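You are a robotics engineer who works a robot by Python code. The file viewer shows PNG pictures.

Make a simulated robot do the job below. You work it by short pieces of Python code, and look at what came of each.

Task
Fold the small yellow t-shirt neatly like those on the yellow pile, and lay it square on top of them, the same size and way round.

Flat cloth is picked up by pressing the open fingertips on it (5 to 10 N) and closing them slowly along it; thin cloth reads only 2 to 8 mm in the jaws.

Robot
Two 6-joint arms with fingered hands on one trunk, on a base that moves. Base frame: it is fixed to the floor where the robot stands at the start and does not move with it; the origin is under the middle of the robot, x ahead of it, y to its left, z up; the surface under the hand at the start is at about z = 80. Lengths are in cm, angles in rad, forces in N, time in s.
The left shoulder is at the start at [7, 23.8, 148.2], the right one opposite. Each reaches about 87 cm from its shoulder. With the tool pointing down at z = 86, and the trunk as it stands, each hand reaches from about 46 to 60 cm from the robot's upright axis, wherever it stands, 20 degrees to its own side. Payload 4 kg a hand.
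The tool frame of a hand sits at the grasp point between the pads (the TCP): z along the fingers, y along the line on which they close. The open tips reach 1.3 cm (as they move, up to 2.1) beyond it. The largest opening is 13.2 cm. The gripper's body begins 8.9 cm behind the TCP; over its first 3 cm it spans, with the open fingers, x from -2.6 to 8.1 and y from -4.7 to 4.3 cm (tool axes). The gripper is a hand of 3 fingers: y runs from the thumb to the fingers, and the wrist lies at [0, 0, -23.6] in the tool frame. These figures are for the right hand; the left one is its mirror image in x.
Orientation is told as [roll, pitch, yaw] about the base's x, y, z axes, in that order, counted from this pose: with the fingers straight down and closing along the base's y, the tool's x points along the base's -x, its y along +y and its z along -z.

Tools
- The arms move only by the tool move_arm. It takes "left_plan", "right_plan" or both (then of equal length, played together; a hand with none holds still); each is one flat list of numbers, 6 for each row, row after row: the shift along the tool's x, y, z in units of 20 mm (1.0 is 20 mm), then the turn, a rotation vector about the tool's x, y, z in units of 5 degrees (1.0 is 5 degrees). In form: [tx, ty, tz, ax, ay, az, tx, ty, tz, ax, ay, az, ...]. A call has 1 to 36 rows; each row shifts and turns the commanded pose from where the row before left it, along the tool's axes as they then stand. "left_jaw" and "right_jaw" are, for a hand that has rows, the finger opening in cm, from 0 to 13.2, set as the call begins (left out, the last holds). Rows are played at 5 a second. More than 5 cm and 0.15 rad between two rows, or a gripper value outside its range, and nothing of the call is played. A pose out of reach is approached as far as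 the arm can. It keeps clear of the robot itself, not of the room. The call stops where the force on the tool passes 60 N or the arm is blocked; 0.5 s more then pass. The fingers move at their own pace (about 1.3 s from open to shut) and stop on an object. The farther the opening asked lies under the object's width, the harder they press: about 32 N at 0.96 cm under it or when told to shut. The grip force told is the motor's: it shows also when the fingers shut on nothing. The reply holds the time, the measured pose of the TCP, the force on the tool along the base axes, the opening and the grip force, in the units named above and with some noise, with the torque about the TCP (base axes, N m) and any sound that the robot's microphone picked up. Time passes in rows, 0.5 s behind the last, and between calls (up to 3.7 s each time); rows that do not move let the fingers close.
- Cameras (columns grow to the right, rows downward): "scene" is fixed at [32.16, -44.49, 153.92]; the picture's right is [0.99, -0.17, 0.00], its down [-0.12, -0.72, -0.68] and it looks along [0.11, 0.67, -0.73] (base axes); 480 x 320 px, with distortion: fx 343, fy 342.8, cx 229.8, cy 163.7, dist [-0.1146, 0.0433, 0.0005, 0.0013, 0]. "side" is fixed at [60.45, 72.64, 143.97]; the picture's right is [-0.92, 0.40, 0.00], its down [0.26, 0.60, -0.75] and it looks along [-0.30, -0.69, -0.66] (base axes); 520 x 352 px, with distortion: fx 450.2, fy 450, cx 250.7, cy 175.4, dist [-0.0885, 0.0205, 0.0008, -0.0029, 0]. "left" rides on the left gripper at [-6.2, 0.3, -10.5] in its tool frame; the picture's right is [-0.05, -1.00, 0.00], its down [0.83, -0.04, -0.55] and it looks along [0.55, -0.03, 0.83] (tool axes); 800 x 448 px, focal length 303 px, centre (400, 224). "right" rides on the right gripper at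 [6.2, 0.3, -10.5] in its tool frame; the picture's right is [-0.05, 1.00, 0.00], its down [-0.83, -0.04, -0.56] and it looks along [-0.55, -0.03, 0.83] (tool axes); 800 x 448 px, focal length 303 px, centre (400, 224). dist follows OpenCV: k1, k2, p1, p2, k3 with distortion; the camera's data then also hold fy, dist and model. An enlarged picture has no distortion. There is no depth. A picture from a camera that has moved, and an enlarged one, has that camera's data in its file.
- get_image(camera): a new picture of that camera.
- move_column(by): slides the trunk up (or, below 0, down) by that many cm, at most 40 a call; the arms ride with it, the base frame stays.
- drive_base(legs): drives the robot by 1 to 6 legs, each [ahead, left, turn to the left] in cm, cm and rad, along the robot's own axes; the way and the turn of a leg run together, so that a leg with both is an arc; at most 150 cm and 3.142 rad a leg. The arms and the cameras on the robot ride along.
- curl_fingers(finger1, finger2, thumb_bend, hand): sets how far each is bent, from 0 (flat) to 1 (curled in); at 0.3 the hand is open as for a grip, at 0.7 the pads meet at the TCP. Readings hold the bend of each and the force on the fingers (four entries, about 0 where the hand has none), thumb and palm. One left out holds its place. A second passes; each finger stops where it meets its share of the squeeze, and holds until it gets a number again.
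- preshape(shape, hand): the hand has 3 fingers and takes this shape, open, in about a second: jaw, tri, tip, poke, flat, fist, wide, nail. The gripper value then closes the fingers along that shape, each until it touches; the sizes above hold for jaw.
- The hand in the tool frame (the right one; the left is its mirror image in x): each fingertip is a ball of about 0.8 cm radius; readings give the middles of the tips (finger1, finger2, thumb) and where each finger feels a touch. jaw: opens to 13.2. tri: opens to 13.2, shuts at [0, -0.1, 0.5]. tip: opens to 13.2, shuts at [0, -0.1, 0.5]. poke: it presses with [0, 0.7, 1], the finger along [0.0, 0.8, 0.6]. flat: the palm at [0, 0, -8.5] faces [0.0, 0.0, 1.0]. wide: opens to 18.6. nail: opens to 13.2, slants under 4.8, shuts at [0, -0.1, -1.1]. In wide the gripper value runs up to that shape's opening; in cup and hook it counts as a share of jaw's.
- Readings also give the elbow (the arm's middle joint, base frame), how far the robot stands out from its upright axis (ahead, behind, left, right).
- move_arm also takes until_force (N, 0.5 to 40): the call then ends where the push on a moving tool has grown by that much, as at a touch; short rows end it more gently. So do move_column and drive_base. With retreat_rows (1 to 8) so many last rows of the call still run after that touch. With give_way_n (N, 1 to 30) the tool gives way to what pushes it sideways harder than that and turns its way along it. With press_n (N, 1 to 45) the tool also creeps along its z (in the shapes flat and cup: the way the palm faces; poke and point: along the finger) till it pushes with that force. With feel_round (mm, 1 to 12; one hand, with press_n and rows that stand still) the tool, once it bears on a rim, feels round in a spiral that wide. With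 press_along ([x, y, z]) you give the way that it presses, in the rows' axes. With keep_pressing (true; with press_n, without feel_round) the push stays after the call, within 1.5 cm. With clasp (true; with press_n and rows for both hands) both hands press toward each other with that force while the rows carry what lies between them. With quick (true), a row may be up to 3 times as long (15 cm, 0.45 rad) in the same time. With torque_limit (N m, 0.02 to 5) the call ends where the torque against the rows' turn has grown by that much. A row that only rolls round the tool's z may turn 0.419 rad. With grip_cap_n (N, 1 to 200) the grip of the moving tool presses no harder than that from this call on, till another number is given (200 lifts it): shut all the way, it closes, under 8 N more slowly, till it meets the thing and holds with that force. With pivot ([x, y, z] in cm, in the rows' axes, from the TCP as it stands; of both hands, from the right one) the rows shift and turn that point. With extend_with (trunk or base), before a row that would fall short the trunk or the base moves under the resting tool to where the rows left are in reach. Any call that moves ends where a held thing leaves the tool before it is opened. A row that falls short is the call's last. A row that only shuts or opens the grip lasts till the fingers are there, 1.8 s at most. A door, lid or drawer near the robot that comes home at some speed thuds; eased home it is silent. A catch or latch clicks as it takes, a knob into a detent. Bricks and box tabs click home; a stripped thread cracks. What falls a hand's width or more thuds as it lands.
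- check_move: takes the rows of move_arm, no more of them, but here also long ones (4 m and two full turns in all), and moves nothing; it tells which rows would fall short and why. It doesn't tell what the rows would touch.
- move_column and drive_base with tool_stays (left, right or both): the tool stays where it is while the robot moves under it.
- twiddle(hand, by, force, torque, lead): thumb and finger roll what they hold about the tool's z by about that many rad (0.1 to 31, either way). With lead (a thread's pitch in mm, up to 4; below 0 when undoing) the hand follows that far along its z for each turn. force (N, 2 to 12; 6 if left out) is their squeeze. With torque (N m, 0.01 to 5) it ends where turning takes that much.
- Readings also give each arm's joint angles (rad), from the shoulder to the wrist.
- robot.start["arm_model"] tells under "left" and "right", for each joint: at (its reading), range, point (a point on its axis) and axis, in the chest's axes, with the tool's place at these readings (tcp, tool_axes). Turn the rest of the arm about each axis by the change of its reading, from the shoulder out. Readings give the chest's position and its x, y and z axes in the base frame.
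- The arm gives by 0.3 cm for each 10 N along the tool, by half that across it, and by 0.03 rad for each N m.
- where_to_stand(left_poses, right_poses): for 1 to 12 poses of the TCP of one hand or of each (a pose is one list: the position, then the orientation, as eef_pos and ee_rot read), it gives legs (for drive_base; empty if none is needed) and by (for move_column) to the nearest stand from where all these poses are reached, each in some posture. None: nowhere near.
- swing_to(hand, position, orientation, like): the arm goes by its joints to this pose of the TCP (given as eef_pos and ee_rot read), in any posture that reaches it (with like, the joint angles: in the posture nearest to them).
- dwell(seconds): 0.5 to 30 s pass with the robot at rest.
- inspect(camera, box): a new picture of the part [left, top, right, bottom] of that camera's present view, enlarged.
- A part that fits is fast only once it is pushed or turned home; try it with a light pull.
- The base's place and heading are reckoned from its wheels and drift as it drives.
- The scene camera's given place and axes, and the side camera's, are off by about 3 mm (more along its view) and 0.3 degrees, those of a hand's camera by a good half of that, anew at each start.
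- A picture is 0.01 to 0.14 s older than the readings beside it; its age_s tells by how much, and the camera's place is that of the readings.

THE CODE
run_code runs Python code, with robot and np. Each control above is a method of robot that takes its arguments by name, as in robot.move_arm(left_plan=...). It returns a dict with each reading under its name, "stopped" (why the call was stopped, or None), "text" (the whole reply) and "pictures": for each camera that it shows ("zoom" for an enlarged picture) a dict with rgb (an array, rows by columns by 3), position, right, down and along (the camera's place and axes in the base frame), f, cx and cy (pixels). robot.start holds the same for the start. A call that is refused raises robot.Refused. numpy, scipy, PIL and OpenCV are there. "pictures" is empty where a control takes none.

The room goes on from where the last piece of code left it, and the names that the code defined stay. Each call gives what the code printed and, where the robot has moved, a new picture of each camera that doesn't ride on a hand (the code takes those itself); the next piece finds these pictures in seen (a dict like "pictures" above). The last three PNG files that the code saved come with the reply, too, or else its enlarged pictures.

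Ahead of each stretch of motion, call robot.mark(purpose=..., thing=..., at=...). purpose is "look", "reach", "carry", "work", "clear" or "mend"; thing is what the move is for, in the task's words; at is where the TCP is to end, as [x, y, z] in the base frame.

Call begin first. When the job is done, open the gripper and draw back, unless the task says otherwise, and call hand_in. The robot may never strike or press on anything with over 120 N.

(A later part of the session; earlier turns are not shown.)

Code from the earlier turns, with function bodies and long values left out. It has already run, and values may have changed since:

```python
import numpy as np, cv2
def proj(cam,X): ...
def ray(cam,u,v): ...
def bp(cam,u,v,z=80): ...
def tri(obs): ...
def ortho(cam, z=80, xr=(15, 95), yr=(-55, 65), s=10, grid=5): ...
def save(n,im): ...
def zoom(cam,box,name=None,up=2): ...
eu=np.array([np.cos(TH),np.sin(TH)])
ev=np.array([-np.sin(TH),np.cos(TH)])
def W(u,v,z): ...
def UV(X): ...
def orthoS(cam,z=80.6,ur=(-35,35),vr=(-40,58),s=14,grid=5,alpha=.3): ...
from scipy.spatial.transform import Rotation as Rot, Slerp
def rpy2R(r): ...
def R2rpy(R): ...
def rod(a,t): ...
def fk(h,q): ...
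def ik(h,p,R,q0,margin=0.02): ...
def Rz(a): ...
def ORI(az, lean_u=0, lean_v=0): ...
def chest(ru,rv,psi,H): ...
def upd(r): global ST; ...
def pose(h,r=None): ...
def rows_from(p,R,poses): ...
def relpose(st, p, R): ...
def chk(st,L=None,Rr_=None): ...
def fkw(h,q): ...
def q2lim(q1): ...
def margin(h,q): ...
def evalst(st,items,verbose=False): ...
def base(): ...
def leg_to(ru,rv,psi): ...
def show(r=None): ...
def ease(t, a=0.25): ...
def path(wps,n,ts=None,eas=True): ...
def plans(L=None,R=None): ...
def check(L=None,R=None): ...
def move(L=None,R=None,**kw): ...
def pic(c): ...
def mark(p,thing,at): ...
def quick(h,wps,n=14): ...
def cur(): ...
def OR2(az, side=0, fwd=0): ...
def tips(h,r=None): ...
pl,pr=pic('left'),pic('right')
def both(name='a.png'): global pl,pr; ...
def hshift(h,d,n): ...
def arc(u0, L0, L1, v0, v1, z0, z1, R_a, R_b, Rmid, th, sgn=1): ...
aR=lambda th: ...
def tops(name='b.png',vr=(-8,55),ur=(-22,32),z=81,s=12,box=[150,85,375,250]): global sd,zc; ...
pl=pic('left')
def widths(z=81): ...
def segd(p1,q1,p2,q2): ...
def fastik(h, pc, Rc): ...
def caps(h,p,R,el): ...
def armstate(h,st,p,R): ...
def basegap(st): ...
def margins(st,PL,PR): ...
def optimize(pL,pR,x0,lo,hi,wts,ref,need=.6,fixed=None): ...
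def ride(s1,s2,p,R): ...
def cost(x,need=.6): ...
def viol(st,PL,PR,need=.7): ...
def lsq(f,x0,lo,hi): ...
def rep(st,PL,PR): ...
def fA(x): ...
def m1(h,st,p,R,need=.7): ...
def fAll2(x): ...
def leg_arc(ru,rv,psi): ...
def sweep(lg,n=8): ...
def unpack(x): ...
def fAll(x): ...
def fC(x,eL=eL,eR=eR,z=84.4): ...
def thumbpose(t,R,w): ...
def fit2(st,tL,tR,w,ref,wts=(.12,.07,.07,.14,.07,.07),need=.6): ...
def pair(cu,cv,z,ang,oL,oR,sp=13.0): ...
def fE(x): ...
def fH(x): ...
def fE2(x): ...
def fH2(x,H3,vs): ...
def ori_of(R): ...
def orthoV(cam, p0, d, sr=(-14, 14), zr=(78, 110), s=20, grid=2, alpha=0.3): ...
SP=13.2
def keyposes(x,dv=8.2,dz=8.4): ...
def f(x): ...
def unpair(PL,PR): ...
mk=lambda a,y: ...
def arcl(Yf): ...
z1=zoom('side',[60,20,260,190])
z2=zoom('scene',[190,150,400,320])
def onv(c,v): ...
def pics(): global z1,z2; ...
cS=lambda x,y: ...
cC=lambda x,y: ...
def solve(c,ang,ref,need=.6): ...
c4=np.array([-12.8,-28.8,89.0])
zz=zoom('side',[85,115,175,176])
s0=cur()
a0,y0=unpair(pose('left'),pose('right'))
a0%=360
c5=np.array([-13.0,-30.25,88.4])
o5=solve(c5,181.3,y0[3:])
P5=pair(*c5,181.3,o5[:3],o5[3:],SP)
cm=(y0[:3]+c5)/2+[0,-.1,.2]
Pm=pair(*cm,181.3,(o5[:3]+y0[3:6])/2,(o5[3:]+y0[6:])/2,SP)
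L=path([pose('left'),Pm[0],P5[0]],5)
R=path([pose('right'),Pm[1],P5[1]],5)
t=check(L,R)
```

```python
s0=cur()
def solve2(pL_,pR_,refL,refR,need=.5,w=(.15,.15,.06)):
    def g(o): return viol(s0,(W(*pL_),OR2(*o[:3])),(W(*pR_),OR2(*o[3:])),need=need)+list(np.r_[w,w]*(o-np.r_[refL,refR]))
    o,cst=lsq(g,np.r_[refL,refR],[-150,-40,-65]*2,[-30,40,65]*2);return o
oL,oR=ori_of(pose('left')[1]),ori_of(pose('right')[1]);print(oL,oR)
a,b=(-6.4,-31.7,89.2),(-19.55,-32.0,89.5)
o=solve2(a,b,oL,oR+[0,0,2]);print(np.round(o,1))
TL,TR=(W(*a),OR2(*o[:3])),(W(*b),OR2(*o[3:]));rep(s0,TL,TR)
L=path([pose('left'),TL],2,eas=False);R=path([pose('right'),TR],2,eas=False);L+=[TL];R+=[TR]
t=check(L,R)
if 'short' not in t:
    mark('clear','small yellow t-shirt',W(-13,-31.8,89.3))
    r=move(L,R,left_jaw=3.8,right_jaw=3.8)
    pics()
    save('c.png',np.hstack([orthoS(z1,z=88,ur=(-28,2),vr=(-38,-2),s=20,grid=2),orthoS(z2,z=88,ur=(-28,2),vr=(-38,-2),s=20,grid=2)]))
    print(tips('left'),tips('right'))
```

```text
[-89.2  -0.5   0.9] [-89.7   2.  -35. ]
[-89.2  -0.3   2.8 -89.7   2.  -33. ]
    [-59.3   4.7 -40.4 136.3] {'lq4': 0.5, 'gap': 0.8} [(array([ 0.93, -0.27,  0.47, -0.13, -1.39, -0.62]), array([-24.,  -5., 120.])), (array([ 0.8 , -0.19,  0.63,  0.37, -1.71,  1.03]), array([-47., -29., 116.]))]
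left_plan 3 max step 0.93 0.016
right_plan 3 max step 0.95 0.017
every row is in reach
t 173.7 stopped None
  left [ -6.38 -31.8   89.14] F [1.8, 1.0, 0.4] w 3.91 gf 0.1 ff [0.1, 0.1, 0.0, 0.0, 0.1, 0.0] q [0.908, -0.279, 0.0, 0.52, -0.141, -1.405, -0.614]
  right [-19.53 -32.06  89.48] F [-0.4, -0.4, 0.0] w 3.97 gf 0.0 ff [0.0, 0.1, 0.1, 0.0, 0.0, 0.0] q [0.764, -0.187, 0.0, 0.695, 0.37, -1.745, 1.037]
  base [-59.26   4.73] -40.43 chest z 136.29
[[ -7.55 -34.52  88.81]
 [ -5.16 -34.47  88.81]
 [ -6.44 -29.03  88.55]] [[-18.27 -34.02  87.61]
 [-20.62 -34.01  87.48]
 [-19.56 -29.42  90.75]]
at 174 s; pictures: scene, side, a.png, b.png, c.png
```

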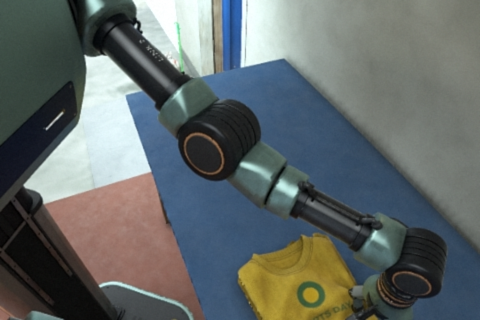

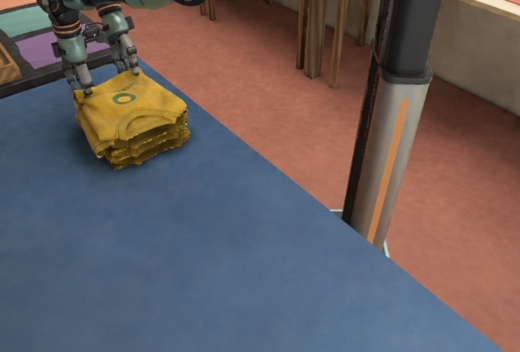

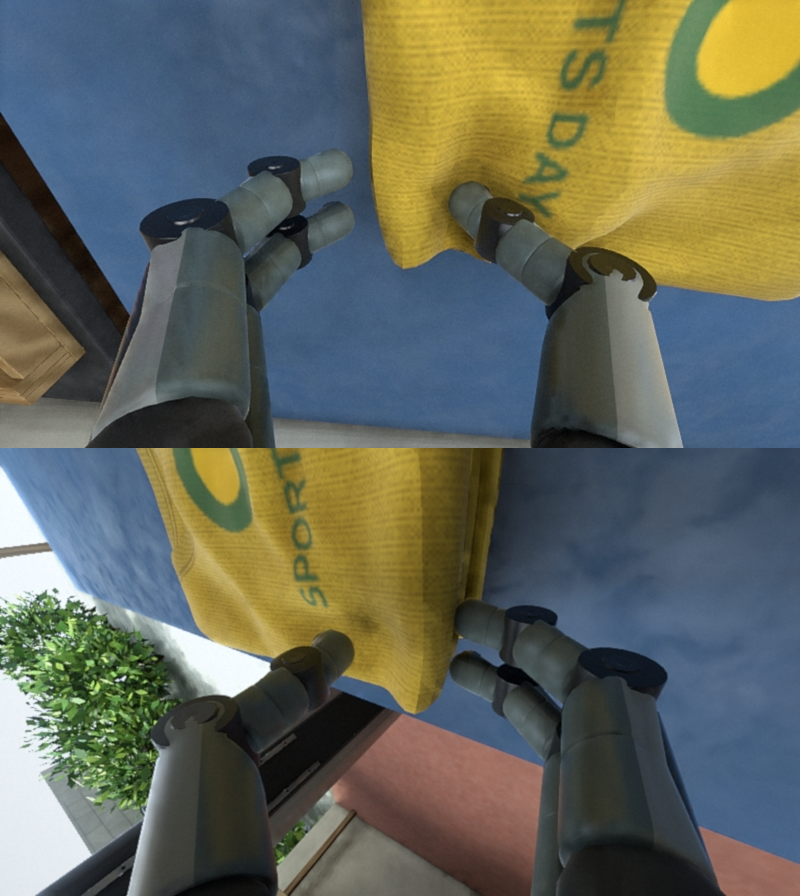

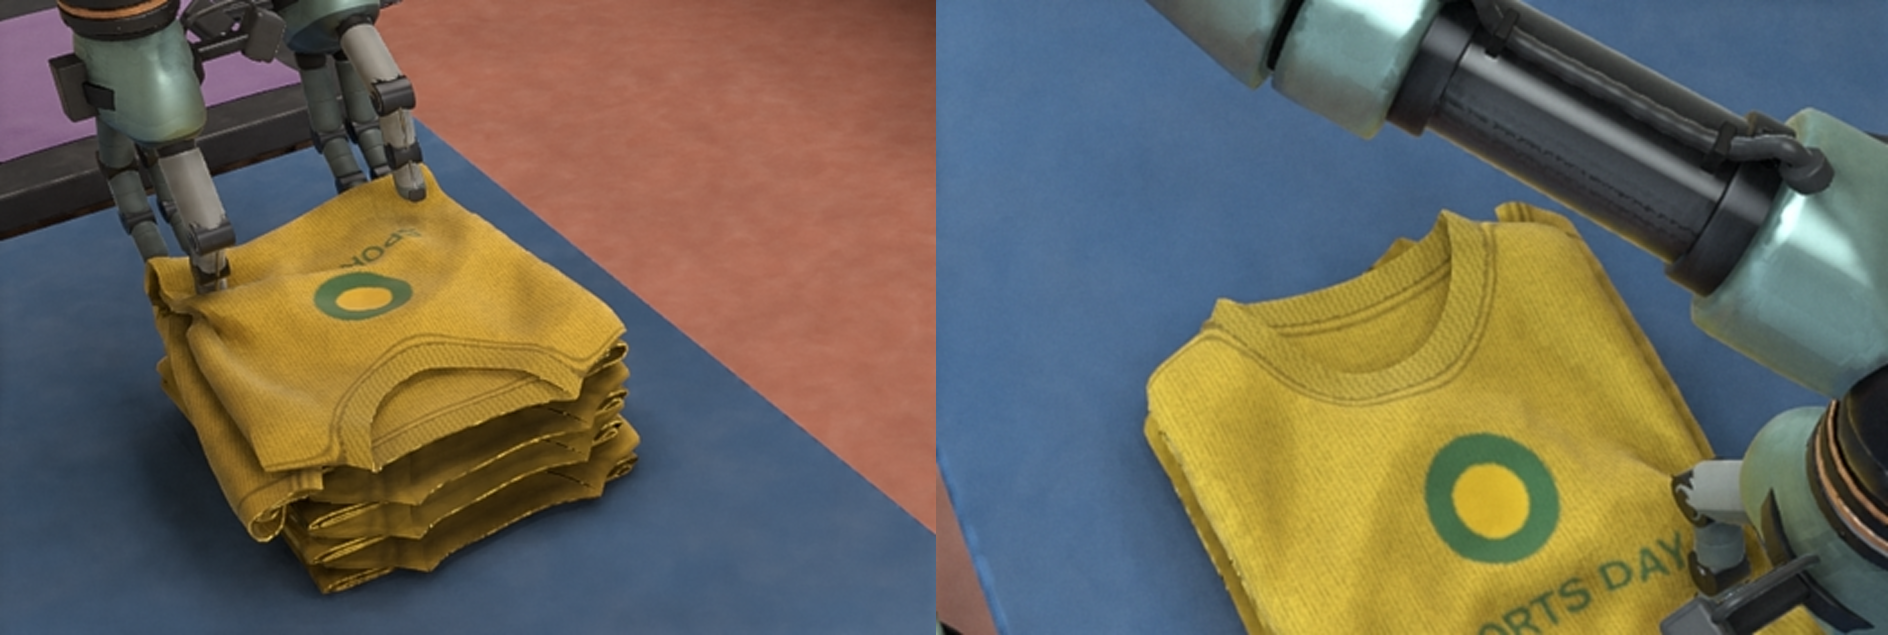

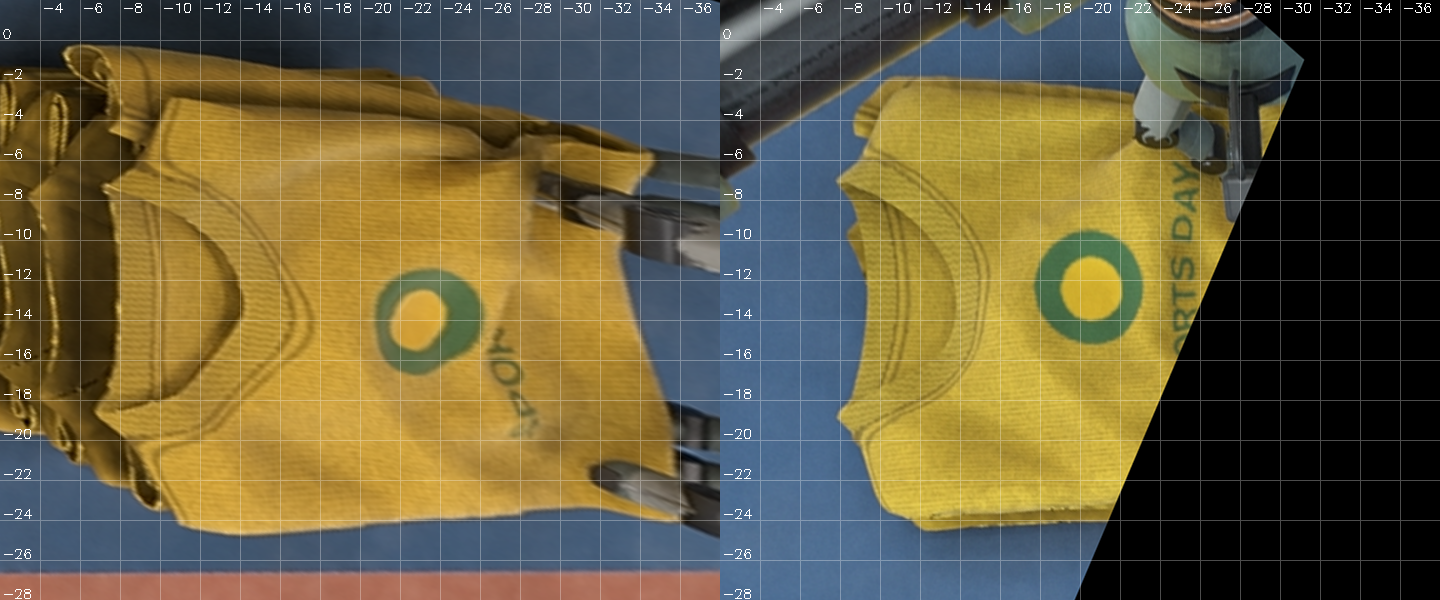

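```python
oL,oR=ori_of(pose('left')[1]),ori_of(pose('right')[1])
a,b=(-5.0,-28.5,95.0),(-20.0,-35.0,94.5)
o=solve2(a,b,oL+[0,0,2],oR+[0,0,0]);print(np.round(o,1))
TL,TR=(W(*a),OR2(*o[:3])),(W(*b),OR2(*o[3:]));rep(s0,TL,TR)
ML=(W(-6.3,-31.6,91.8),pose('left')[1]);MR=(W(-19.7,-33.4,91.3),pose('right')[1])
L=path([pose('left'),ML,TL],7);R=path([pose('right'),MR,TR],7)
print([round(float(min(margins(s0,p,q).values())),1) for p,q in zip(L,R)])
t=check(L,R)
if 'short' not in t:
    mark('clear','small yellow t-shirt',W(*a))
    r=move(L,R)
    pics()
    save('c.png',np.hstack([orthoS(z1,z=88,ur=(-28,2),vr=(-38,-2),s=20,grid=2),orthoS(pl,z=88,ur=(-28,2),vr=(-38,-2),s=20,grid=2)]))
    print(tips('left'),tips('right'))
```

```text
[-89.1  -0.1   4.9 -89.8   1.9 -33. ]
    [-59.3   4.7 -40.4 136.3] {} [(array([ 0.76, -0.24,  0.98, -0.12, -1.69, -0.71]), array([-26.,  -3., 116.])), (array([ 0.82, -0.15,  0.75,  0.41, -1.86,  1.06]), array([-47., -30., 117.]))]
[0.9, 1.0, 0.7, 0.6, 0.7, 1.1, 1.3]
left_plan 7 max step 1.4 0.01
right_plan 7 max step 1.06 0.0
every row is in reach
t 176.4 stopped None
  left [ -4.97 -28.46  95.04] F [1.9, 0.9, 0.5] w 3.91 gf 0.0 ff [0.0, 0.0, 0.1, 0.1, 0.0, 0.1] q [0.75, -0.251, 0.0, 1.0, -0.131, -1.702, -0.709]
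  right [-20.06 -35.01  94.47] F [-0.2, -0.5, -0.2] w 3.97 gf 0.1 ff [0.0, 0.1, 0.1, 0.0, 0.1, 0.0] q [0.794, -0.147, 0.0, 0.812, 0.408, -1.888, 1.07]
  base [-59.26   4.73] -40.43 chest z 136.29
[[ -6.14 -31.18  94.79]
 [ -3.75 -31.14  94.79]
 [ -5.03 -25.7   94.37]] [[-18.79 -36.97  92.6 ]
 [-21.14 -36.96  92.47]
 [-20.09 -32.37  95.74]]
at 176 s; pictures: scene, side, a.png, b.png, c.png
```

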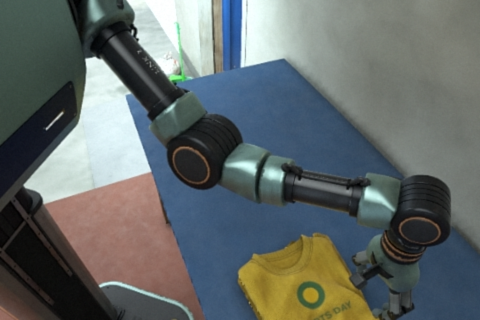

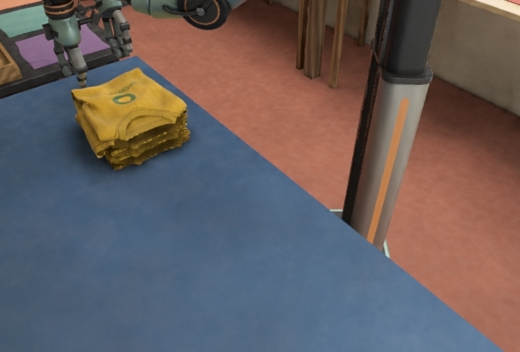

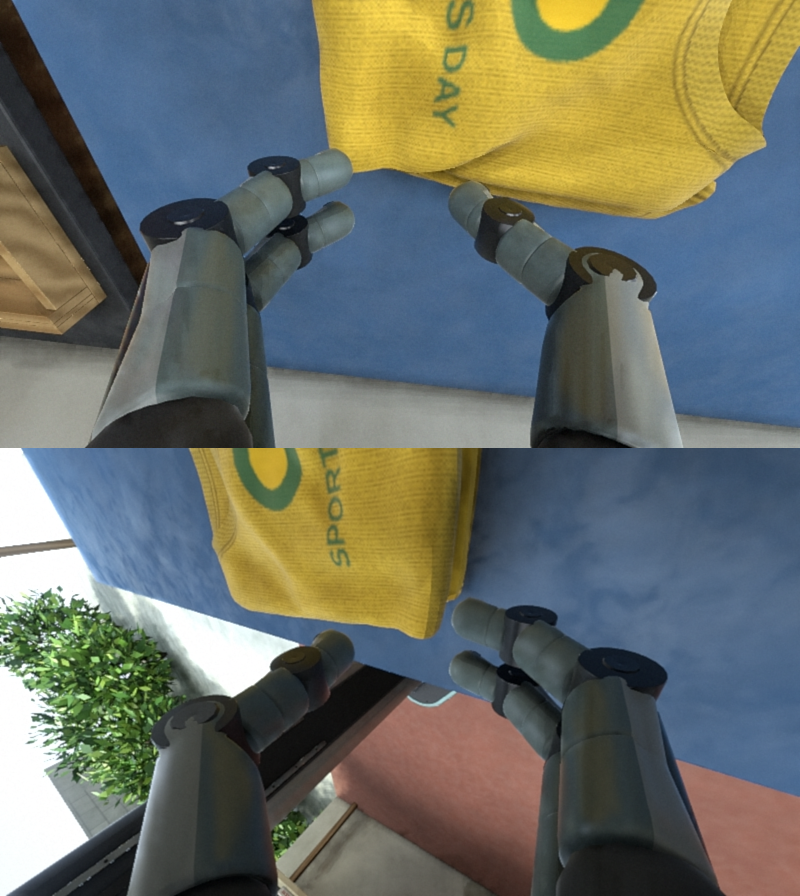

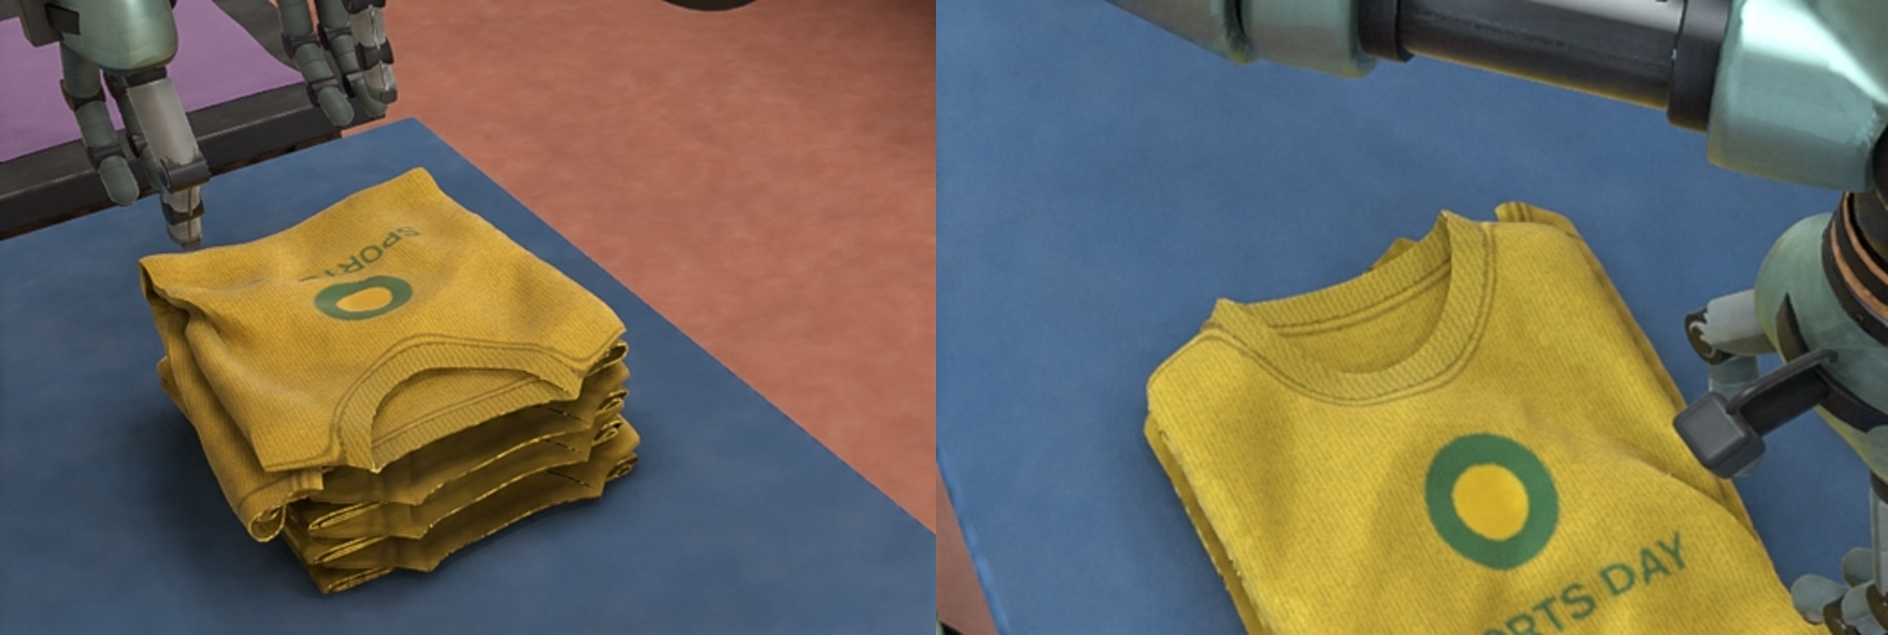

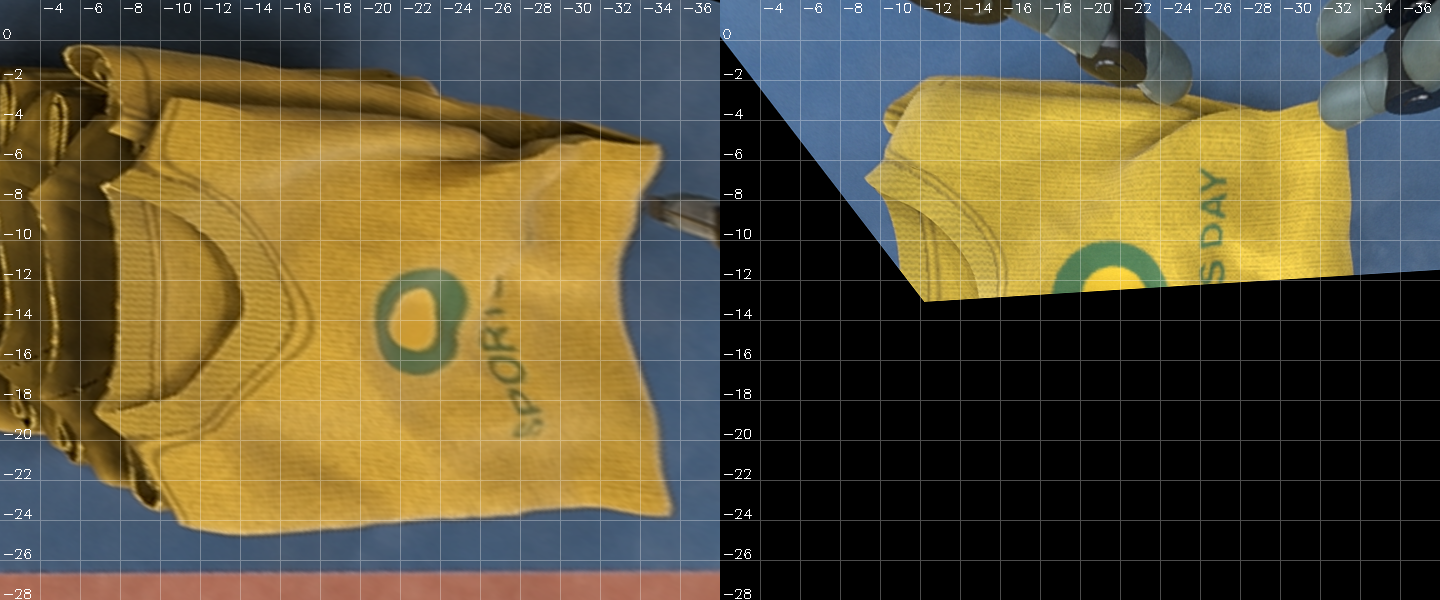

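```python
off=np.r_[.5*eu-.8*ev,0]
def fx(cam):
    c=dict(cam);c['position']=np.array(cam['position'])-off;return c
plf,prf=fx(pl),fx(pr)
for nm,obs in (('near shoulder',[cS(626,332),cC(1150,378)]),('near collar',[cS(578,401),cC(1221,299)]),('far collar',[cS(375,471),cC(1444,211),(plf,765,146)]),('far shoulder',[cS(267,468),cC(1548,227),(plf,655,217)]),
    ('ring',[cS(364,298),cC(1491,501)]),('far fold',[cS(140,260),(plf,333,172)]),('near fold',[cS(422,168),(prf,430,189)]),('flap corner',[cS(322,488),cC(1497,207),(plf,714,183)]),('S',[cS(416,232),(prf,341,112)])):
    X,e=tri(obs);print(nm,np.round(UV(X),2),np.round(e,2))
zA=zoom('side',[65,60,205,155]);zB=zoom('scene',[225,220,375,320])
# plane sweep
from scipy.ndimage import uniform_filter
ur,vr,sc_=(-26,0),(-34,-4),8
def g_(im):
    im=im.astype(np.float32);ch=np.dstack([im[...,0]/(im.sum(2)+1),im[...,2]/(im.sum(2)+1),np.log(im.sum(2)+1)*.15]);return ch
save('a.png',cv2.resize(zA['rgb'],None,fx=2.4,fy=2.4,interpolation=cv2.INTER_CUBIC))
zr_=zoom('right',[170,0,520,200]);save('b.png',cv2.resize(zr_['rgb'],None,fx=1.5,fy=1.5,interpolation=cv2.INTER_CUBIC))
save('c.png',np.hstack([orthoS(prf,z=86,ur=(-28,-8),vr=(-38,-2),s=20,grid=2),orthoS(prf,z=89,ur=(-28,-8),vr=(-38,-2),s=20,grid=2)]))
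```

```text
near shoulder [-23.59 -10.25  88.44] [0.24 0.24]
near collar [-18.81  -7.52  87.31] [0.28 0.28]
far collar [-7.22 -7.85 87.63] [0.28 0.34 0.15]
far shoulder [ -2.76 -10.98  87.81] [0.35 0.42 0.67]
ring [-13.14 -20.93  89.3 ] [0.2 0.2]
far fold [ -4.47 -31.69  89.81] [0.19 0.19]
near fold [-22.58 -32.64  89.31] [0.16 0.16]
flap corner [-4.62 -8.6  87.25] [0.26 0.38 0.25]
S [-18.88 -26.17  89.  ] [0.21 0.21]
at 176 s; pictures: a.png, b.png, c.png
```

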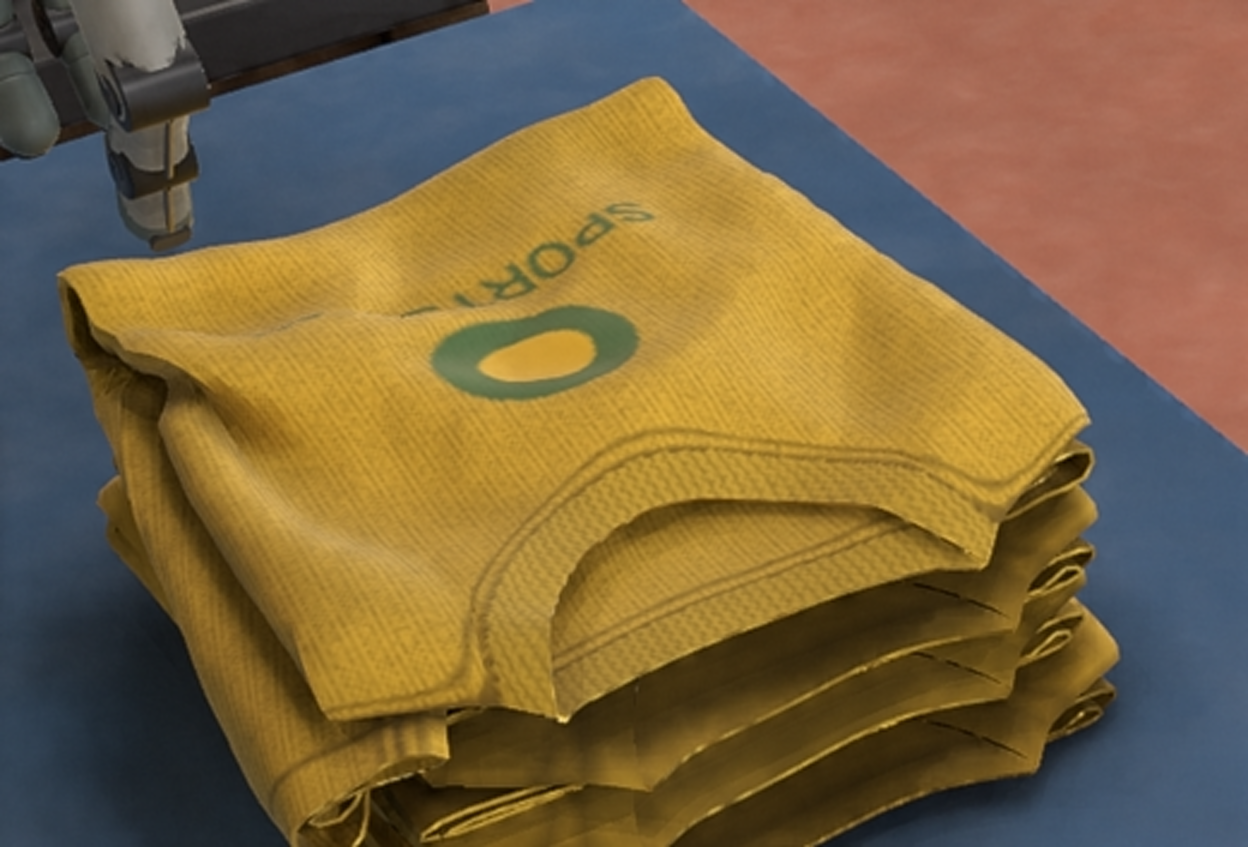

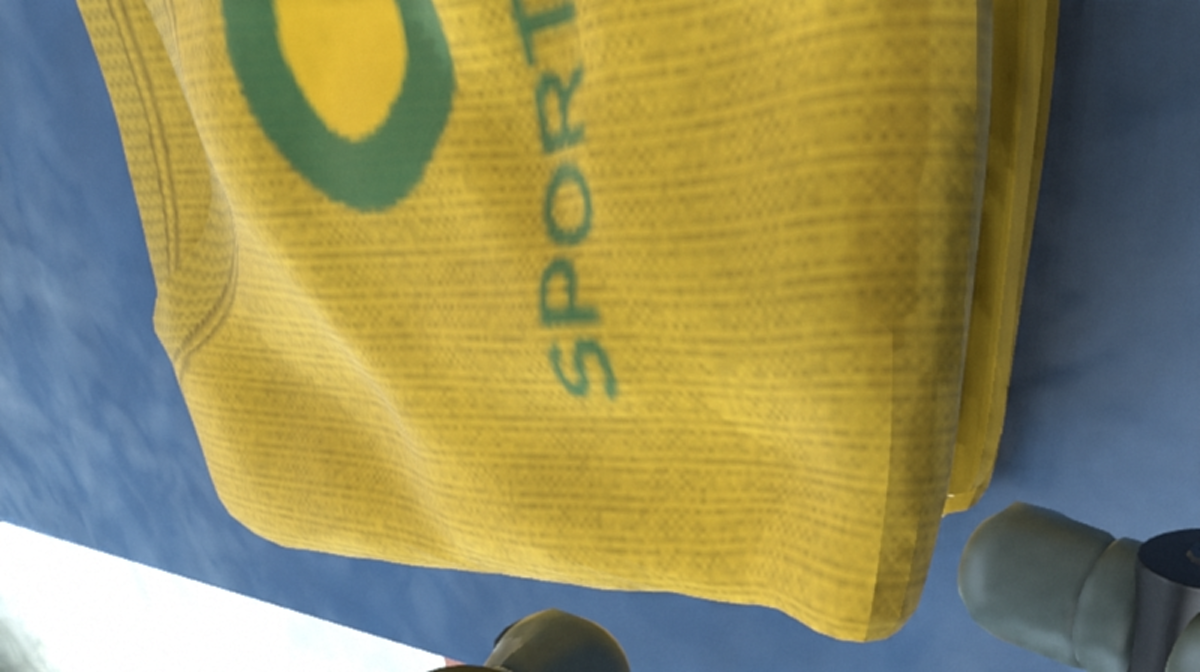

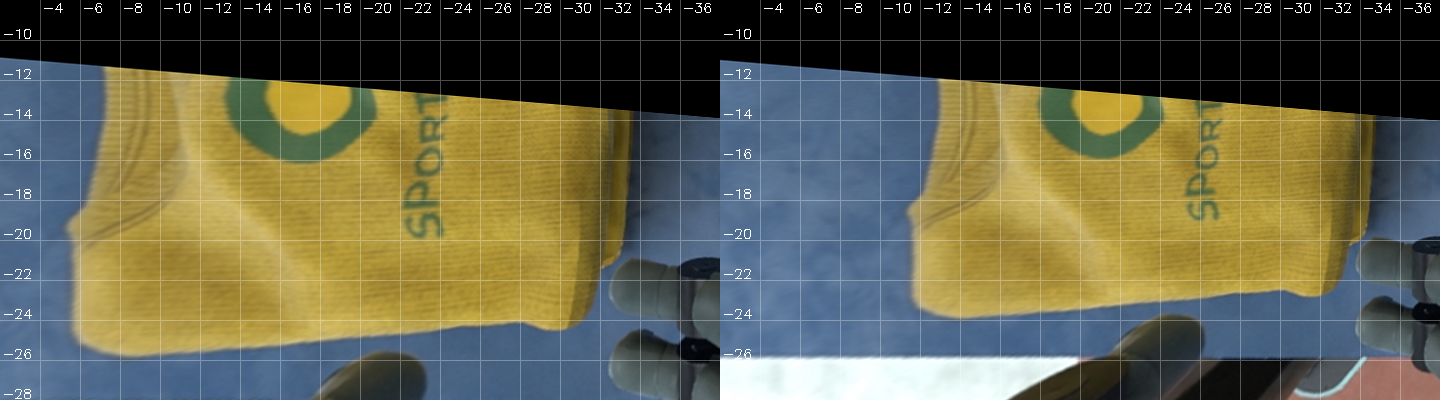

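```python
s0=cur()
wj=5.5
for o in ((-79,-15,8),(-79,-12,8),(-79,-18,10),(-79,-10,5)):
    Rp=OR2(*o)
    for t_ in ((1.7,-11.0,84.7),(-2.8,-11.0,86.8)):
        P_=thumbpose(W(*t_),Rp,wj)
        f1=UV(P_[0]+Rp@np.array([-1.2,wj/2+.85,.5]));f2=UV(P_[0]+Rp@np.array([1.2,wj/2+.85,.5]))
        print(o,np.round(UV(P_[0]),1),np.round(f1,1),np.round(f2,1),{k:round(float(v),1) for k,v in margins(s0,P_,pose('right')).items() if v<1.2})
```

```text
(-79, -15, 8) [  2.5 -14.4  85.6] [  1.9 -18.2  85.9] [  4.2 -17.8  85.3] {}
(-79, -15, 8) [ -2.  -14.4  87.7] [ -2.6 -18.2  88. ] [ -0.3 -17.8  87.4] {}
(-79, -12, 8) [  2.5 -14.4  85.6] [  1.9 -18.2  85.9] [  4.2 -17.8  85.4] {}
(-79, -12, 8) [ -2.  -14.4  87.7] [ -2.6 -18.2  88. ] [ -0.3 -17.8  87.5] {}
(-79, -18, 10) [  2.5 -14.4  85.7] [  1.9 -18.1  86.2] [  4.2 -17.8  85.5] {}
(-79, -18, 10) [ -2.  -14.4  87.8] [ -2.6 -18.1  88.3] [ -0.3 -17.8  87.6] {}
(-79, -10, 5) [  2.4 -14.5  85.4] [  1.9 -18.3  85.4] [  4.2 -17.8  85. ] {}
(-79, -10, 5) [ -2.1 -14.5  87.5] [ -2.6 -18.3  87.5] [ -0.3 -17.8  87.1] {}
at 176 s; pictures: none, as the robot has not moved
```

```python
Rp=OR2(-80,-17,3)
P1=thumbpose(W(2.0,-11.3,84.8),Rp,wj)
print({k:round(float(v),1) for k,v in margins(s0,P1,pose('right')).items() if v<1.2})
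pL,RL=pose('left');c1=UV(P1[0])
L=path([(pL,RL),(W(0.5,-20,93.5),Slerp([0,1],Rot.from_matrix([RL,Rp]))(.6).as_matrix()),(W(c1[0]+.5,c1[1]-.5,89.5),Rp),P1],11)
print([round(float(min(margins(s0,p,pose('right')).values())),1) for p in L])
t=check(L,None)
if 'short' not in t:
    mark('reach','small yellow t-shirt',P1[0])
    r=move(L,None,left_jaw=wj)
    print(tips('left'))
    pics()
    zz=zoom('side',[60,100,180,181]);save('c.png',cv2.resize(zz['rgb'],None,fx=2,fy=2,interpolation=cv2.INTER_CUBIC))
```

```text
{'lq4': -1.0}
[1.9, 2.2, 2.2, 2.2, 2.2, 2.2, 2.2, 1.8, 0.6, -0.4, -1.0]
left_plan 11 max step 2.79 0.047
every row is in reach
t 179.2 stopped None
  left [  2.96 -14.91  85.16] F [1.7, 0.4, 1.5] w 5.46 gf 0.0 ff [0.1, 0.0, 0.1, 0.0, 0.1, 0.0] q [0.918, 0.117, 0.0, 0.377, 0.319, -1.477, -0.86]
  right [-20.01 -34.95  94.46] F [-0.3, -0.5, -0.1] w 3.97 gf 0.1 ff [0.0, 0.0, 0.1, 0.0, 0.0, 0.0] q [0.794, -0.148, 0.0, 0.813, 0.408, -1.89, 1.07]
  base [-59.26   4.73] -40.43 chest z 136.29
[[  2.3  -18.56  85.19]
 [  4.52 -18.2   84.6 ]
 [  2.25 -11.4   84.55]]
at 179 s; pictures: scene, side, a.png, b.png, c.png
```

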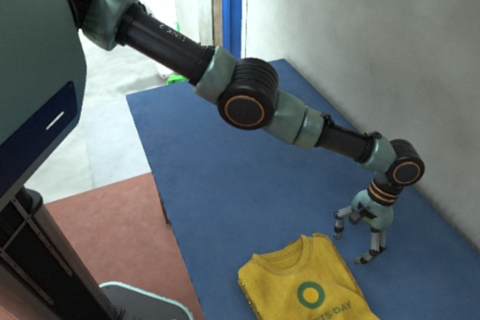

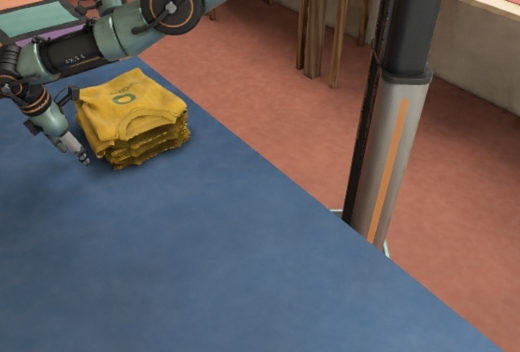

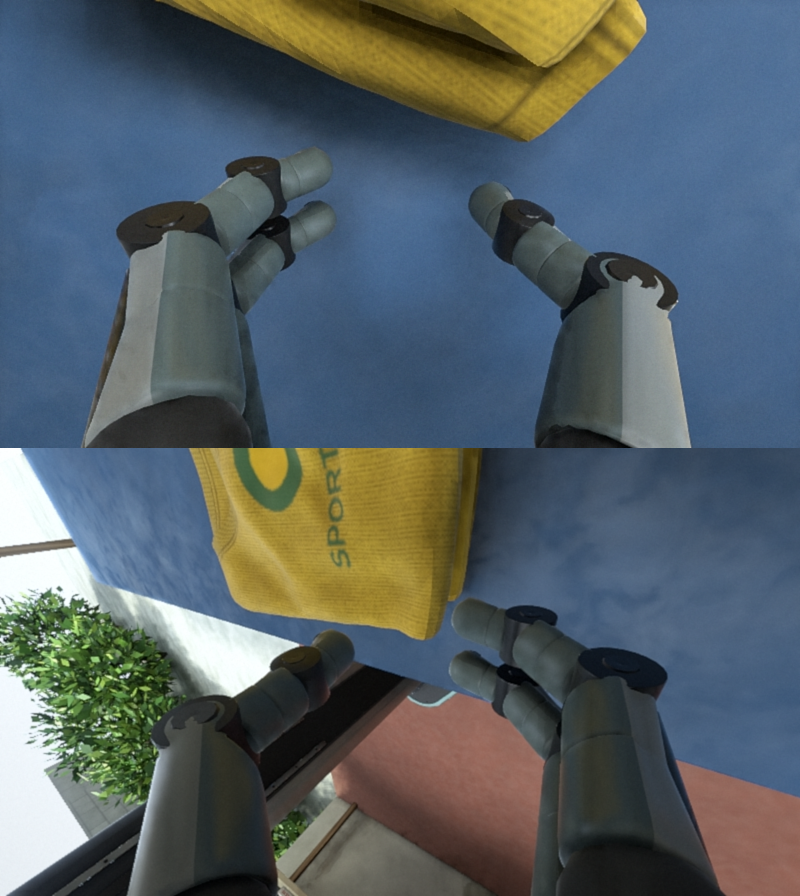

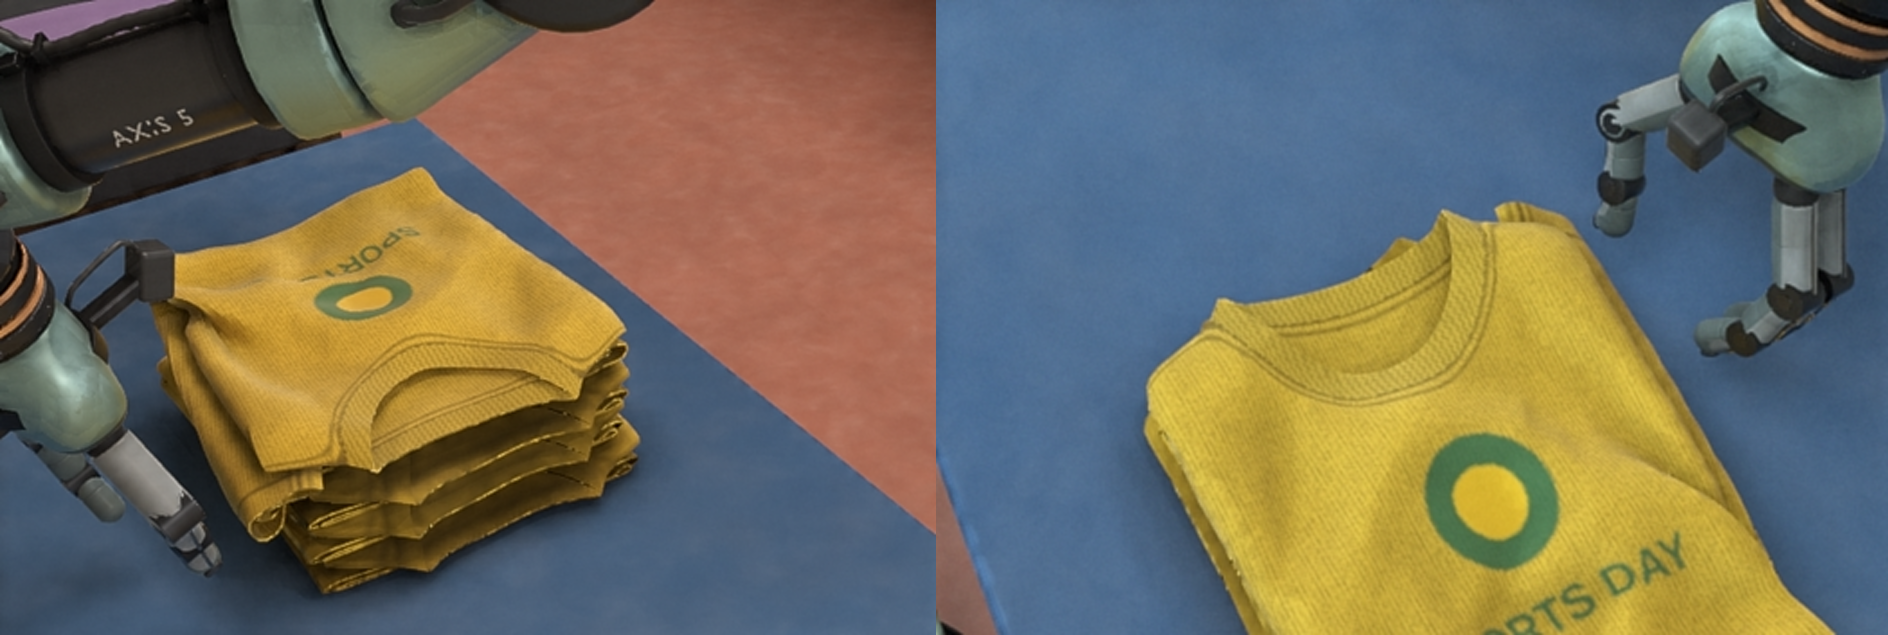

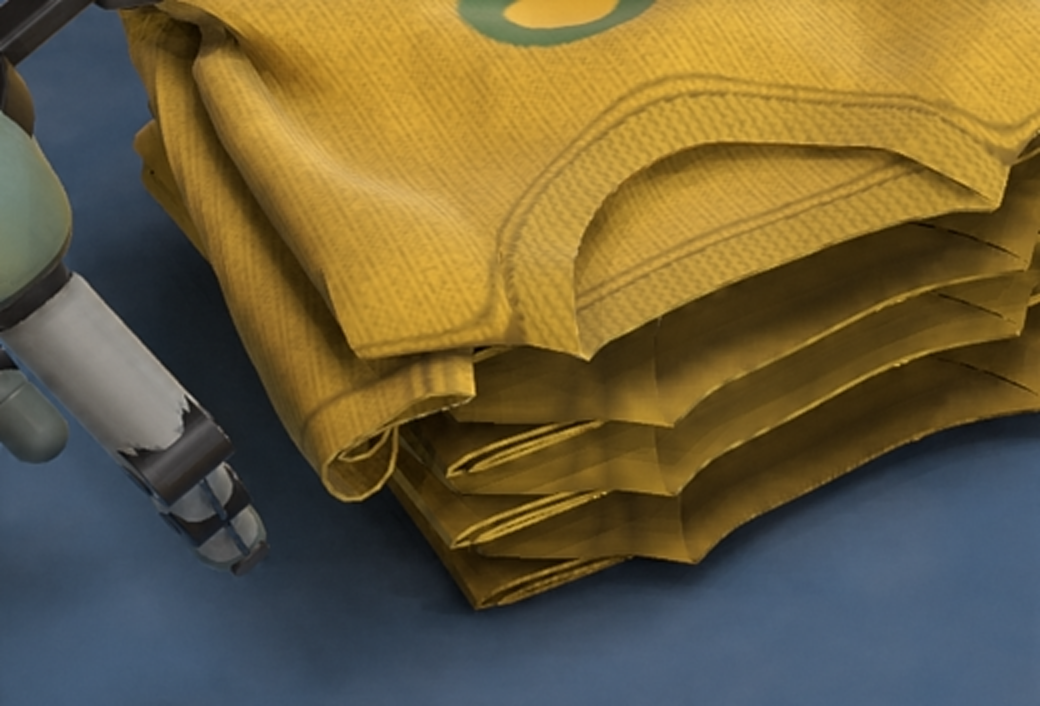

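```python
plf=fx(pl)
for nm,obs in (('tube outer',[(zz,325/2,470/2),(plf,527,140)]),('flap corner',[(zz,473/2,395/2),(plf,646,25)]),('far shoulder',[(zz,358/2,355/2),(plf,547,66)])):
    X,e=tri(obs);print(nm,np.round(UV(X+off),2),np.round(e,2))
save('c.png',np.hstack([orthoS(pl,z=85.7,ur=(-8,6),vr=(-28,-4),s=30,grid=2),orthoS(pl,z=87.7,ur=(-8,6),vr=(-28,-4),s=30,grid=2)]))
print(np.round(UV(pl['position']),1))
```

```text
tube outer [ -0.7  -10.96  85.45] [0.1 0.1]
flap corner [-4.26 -9.38 87.06] [0.1 0.1]
far shoulder [ -2.5  -11.87  87.64] [0.06 0.06]
[  0.1 -15.   97. ]
at 179 s; pictures: c.png
```

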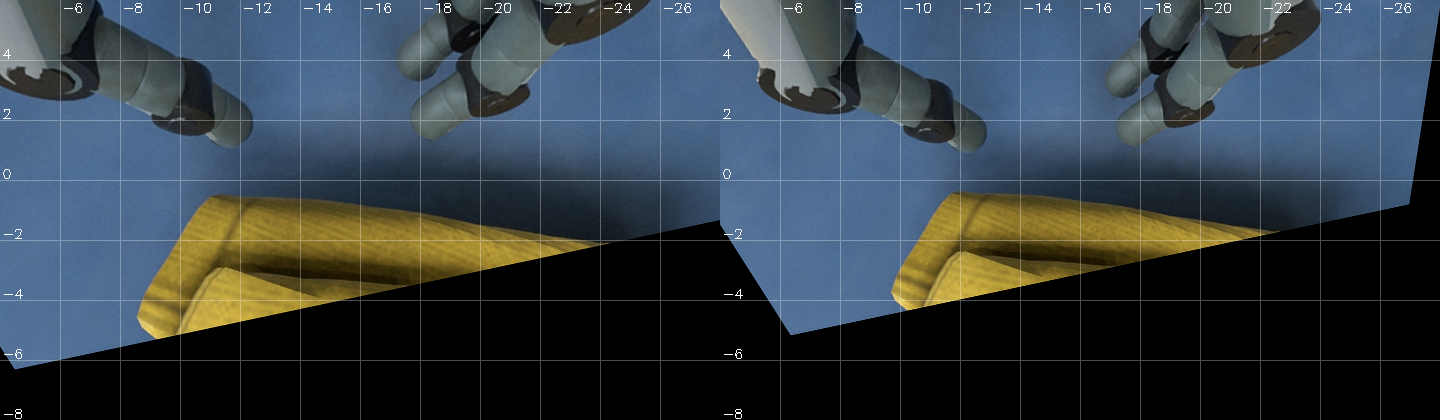

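```python
pL,RL=pose('left')
wps=[(pL,RL)]+[thumbpose(W(*t_),Rp,wj) for t_ in ((0.3,-12.9,84.9),(-1.5,-13,85.8),(-2.7,-13,86.7))]
L=path(wps,9)
t=check(L,None)
if 'short' not in t:
    mark('work','small yellow t-shirt',wps[-1][0])
    r=move(L,None,until_force=4)
    print(tips('left'))
    pics()
    zz=zoom('side',[60,100,180,181]);save('c.png',cv2.resize(zz['rgb'],None,fx=2,fy=2,interpolation=cv2.INTER_CUBIC))
```

```text
left_plan 9 max step 0.89 0.002
every row is in reach
t 182.3 stopped None
  left [ -2.2  -16.4   87.35] F [0.6, 0.5, 0.0] w 5.46 gf 0.1 ff [0.0, 0.0, 0.0, 0.0, 0.0, 0.1] q [0.658, 0.052, 0.0, 0.923, 0.304, -1.731, -0.712]
  right [-20.01 -34.95  94.47] F [-0.2, -0.3, 0.2] w 3.97 gf 0.0 ff [0.0, 0.0, 0.0, 0.1, 0.0, 0.0] q [0.794, -0.147, 0.0, 0.812, 0.408, -1.888, 1.07]
  base [-59.26   4.73] -40.43 chest z 136.29
[[ -2.86 -20.04  87.38]
 [ -0.64 -19.69  86.79]
 [ -2.91 -12.89  86.74]]
at 182 s; pictures: scene, side, a.png, b.png, c.png
```

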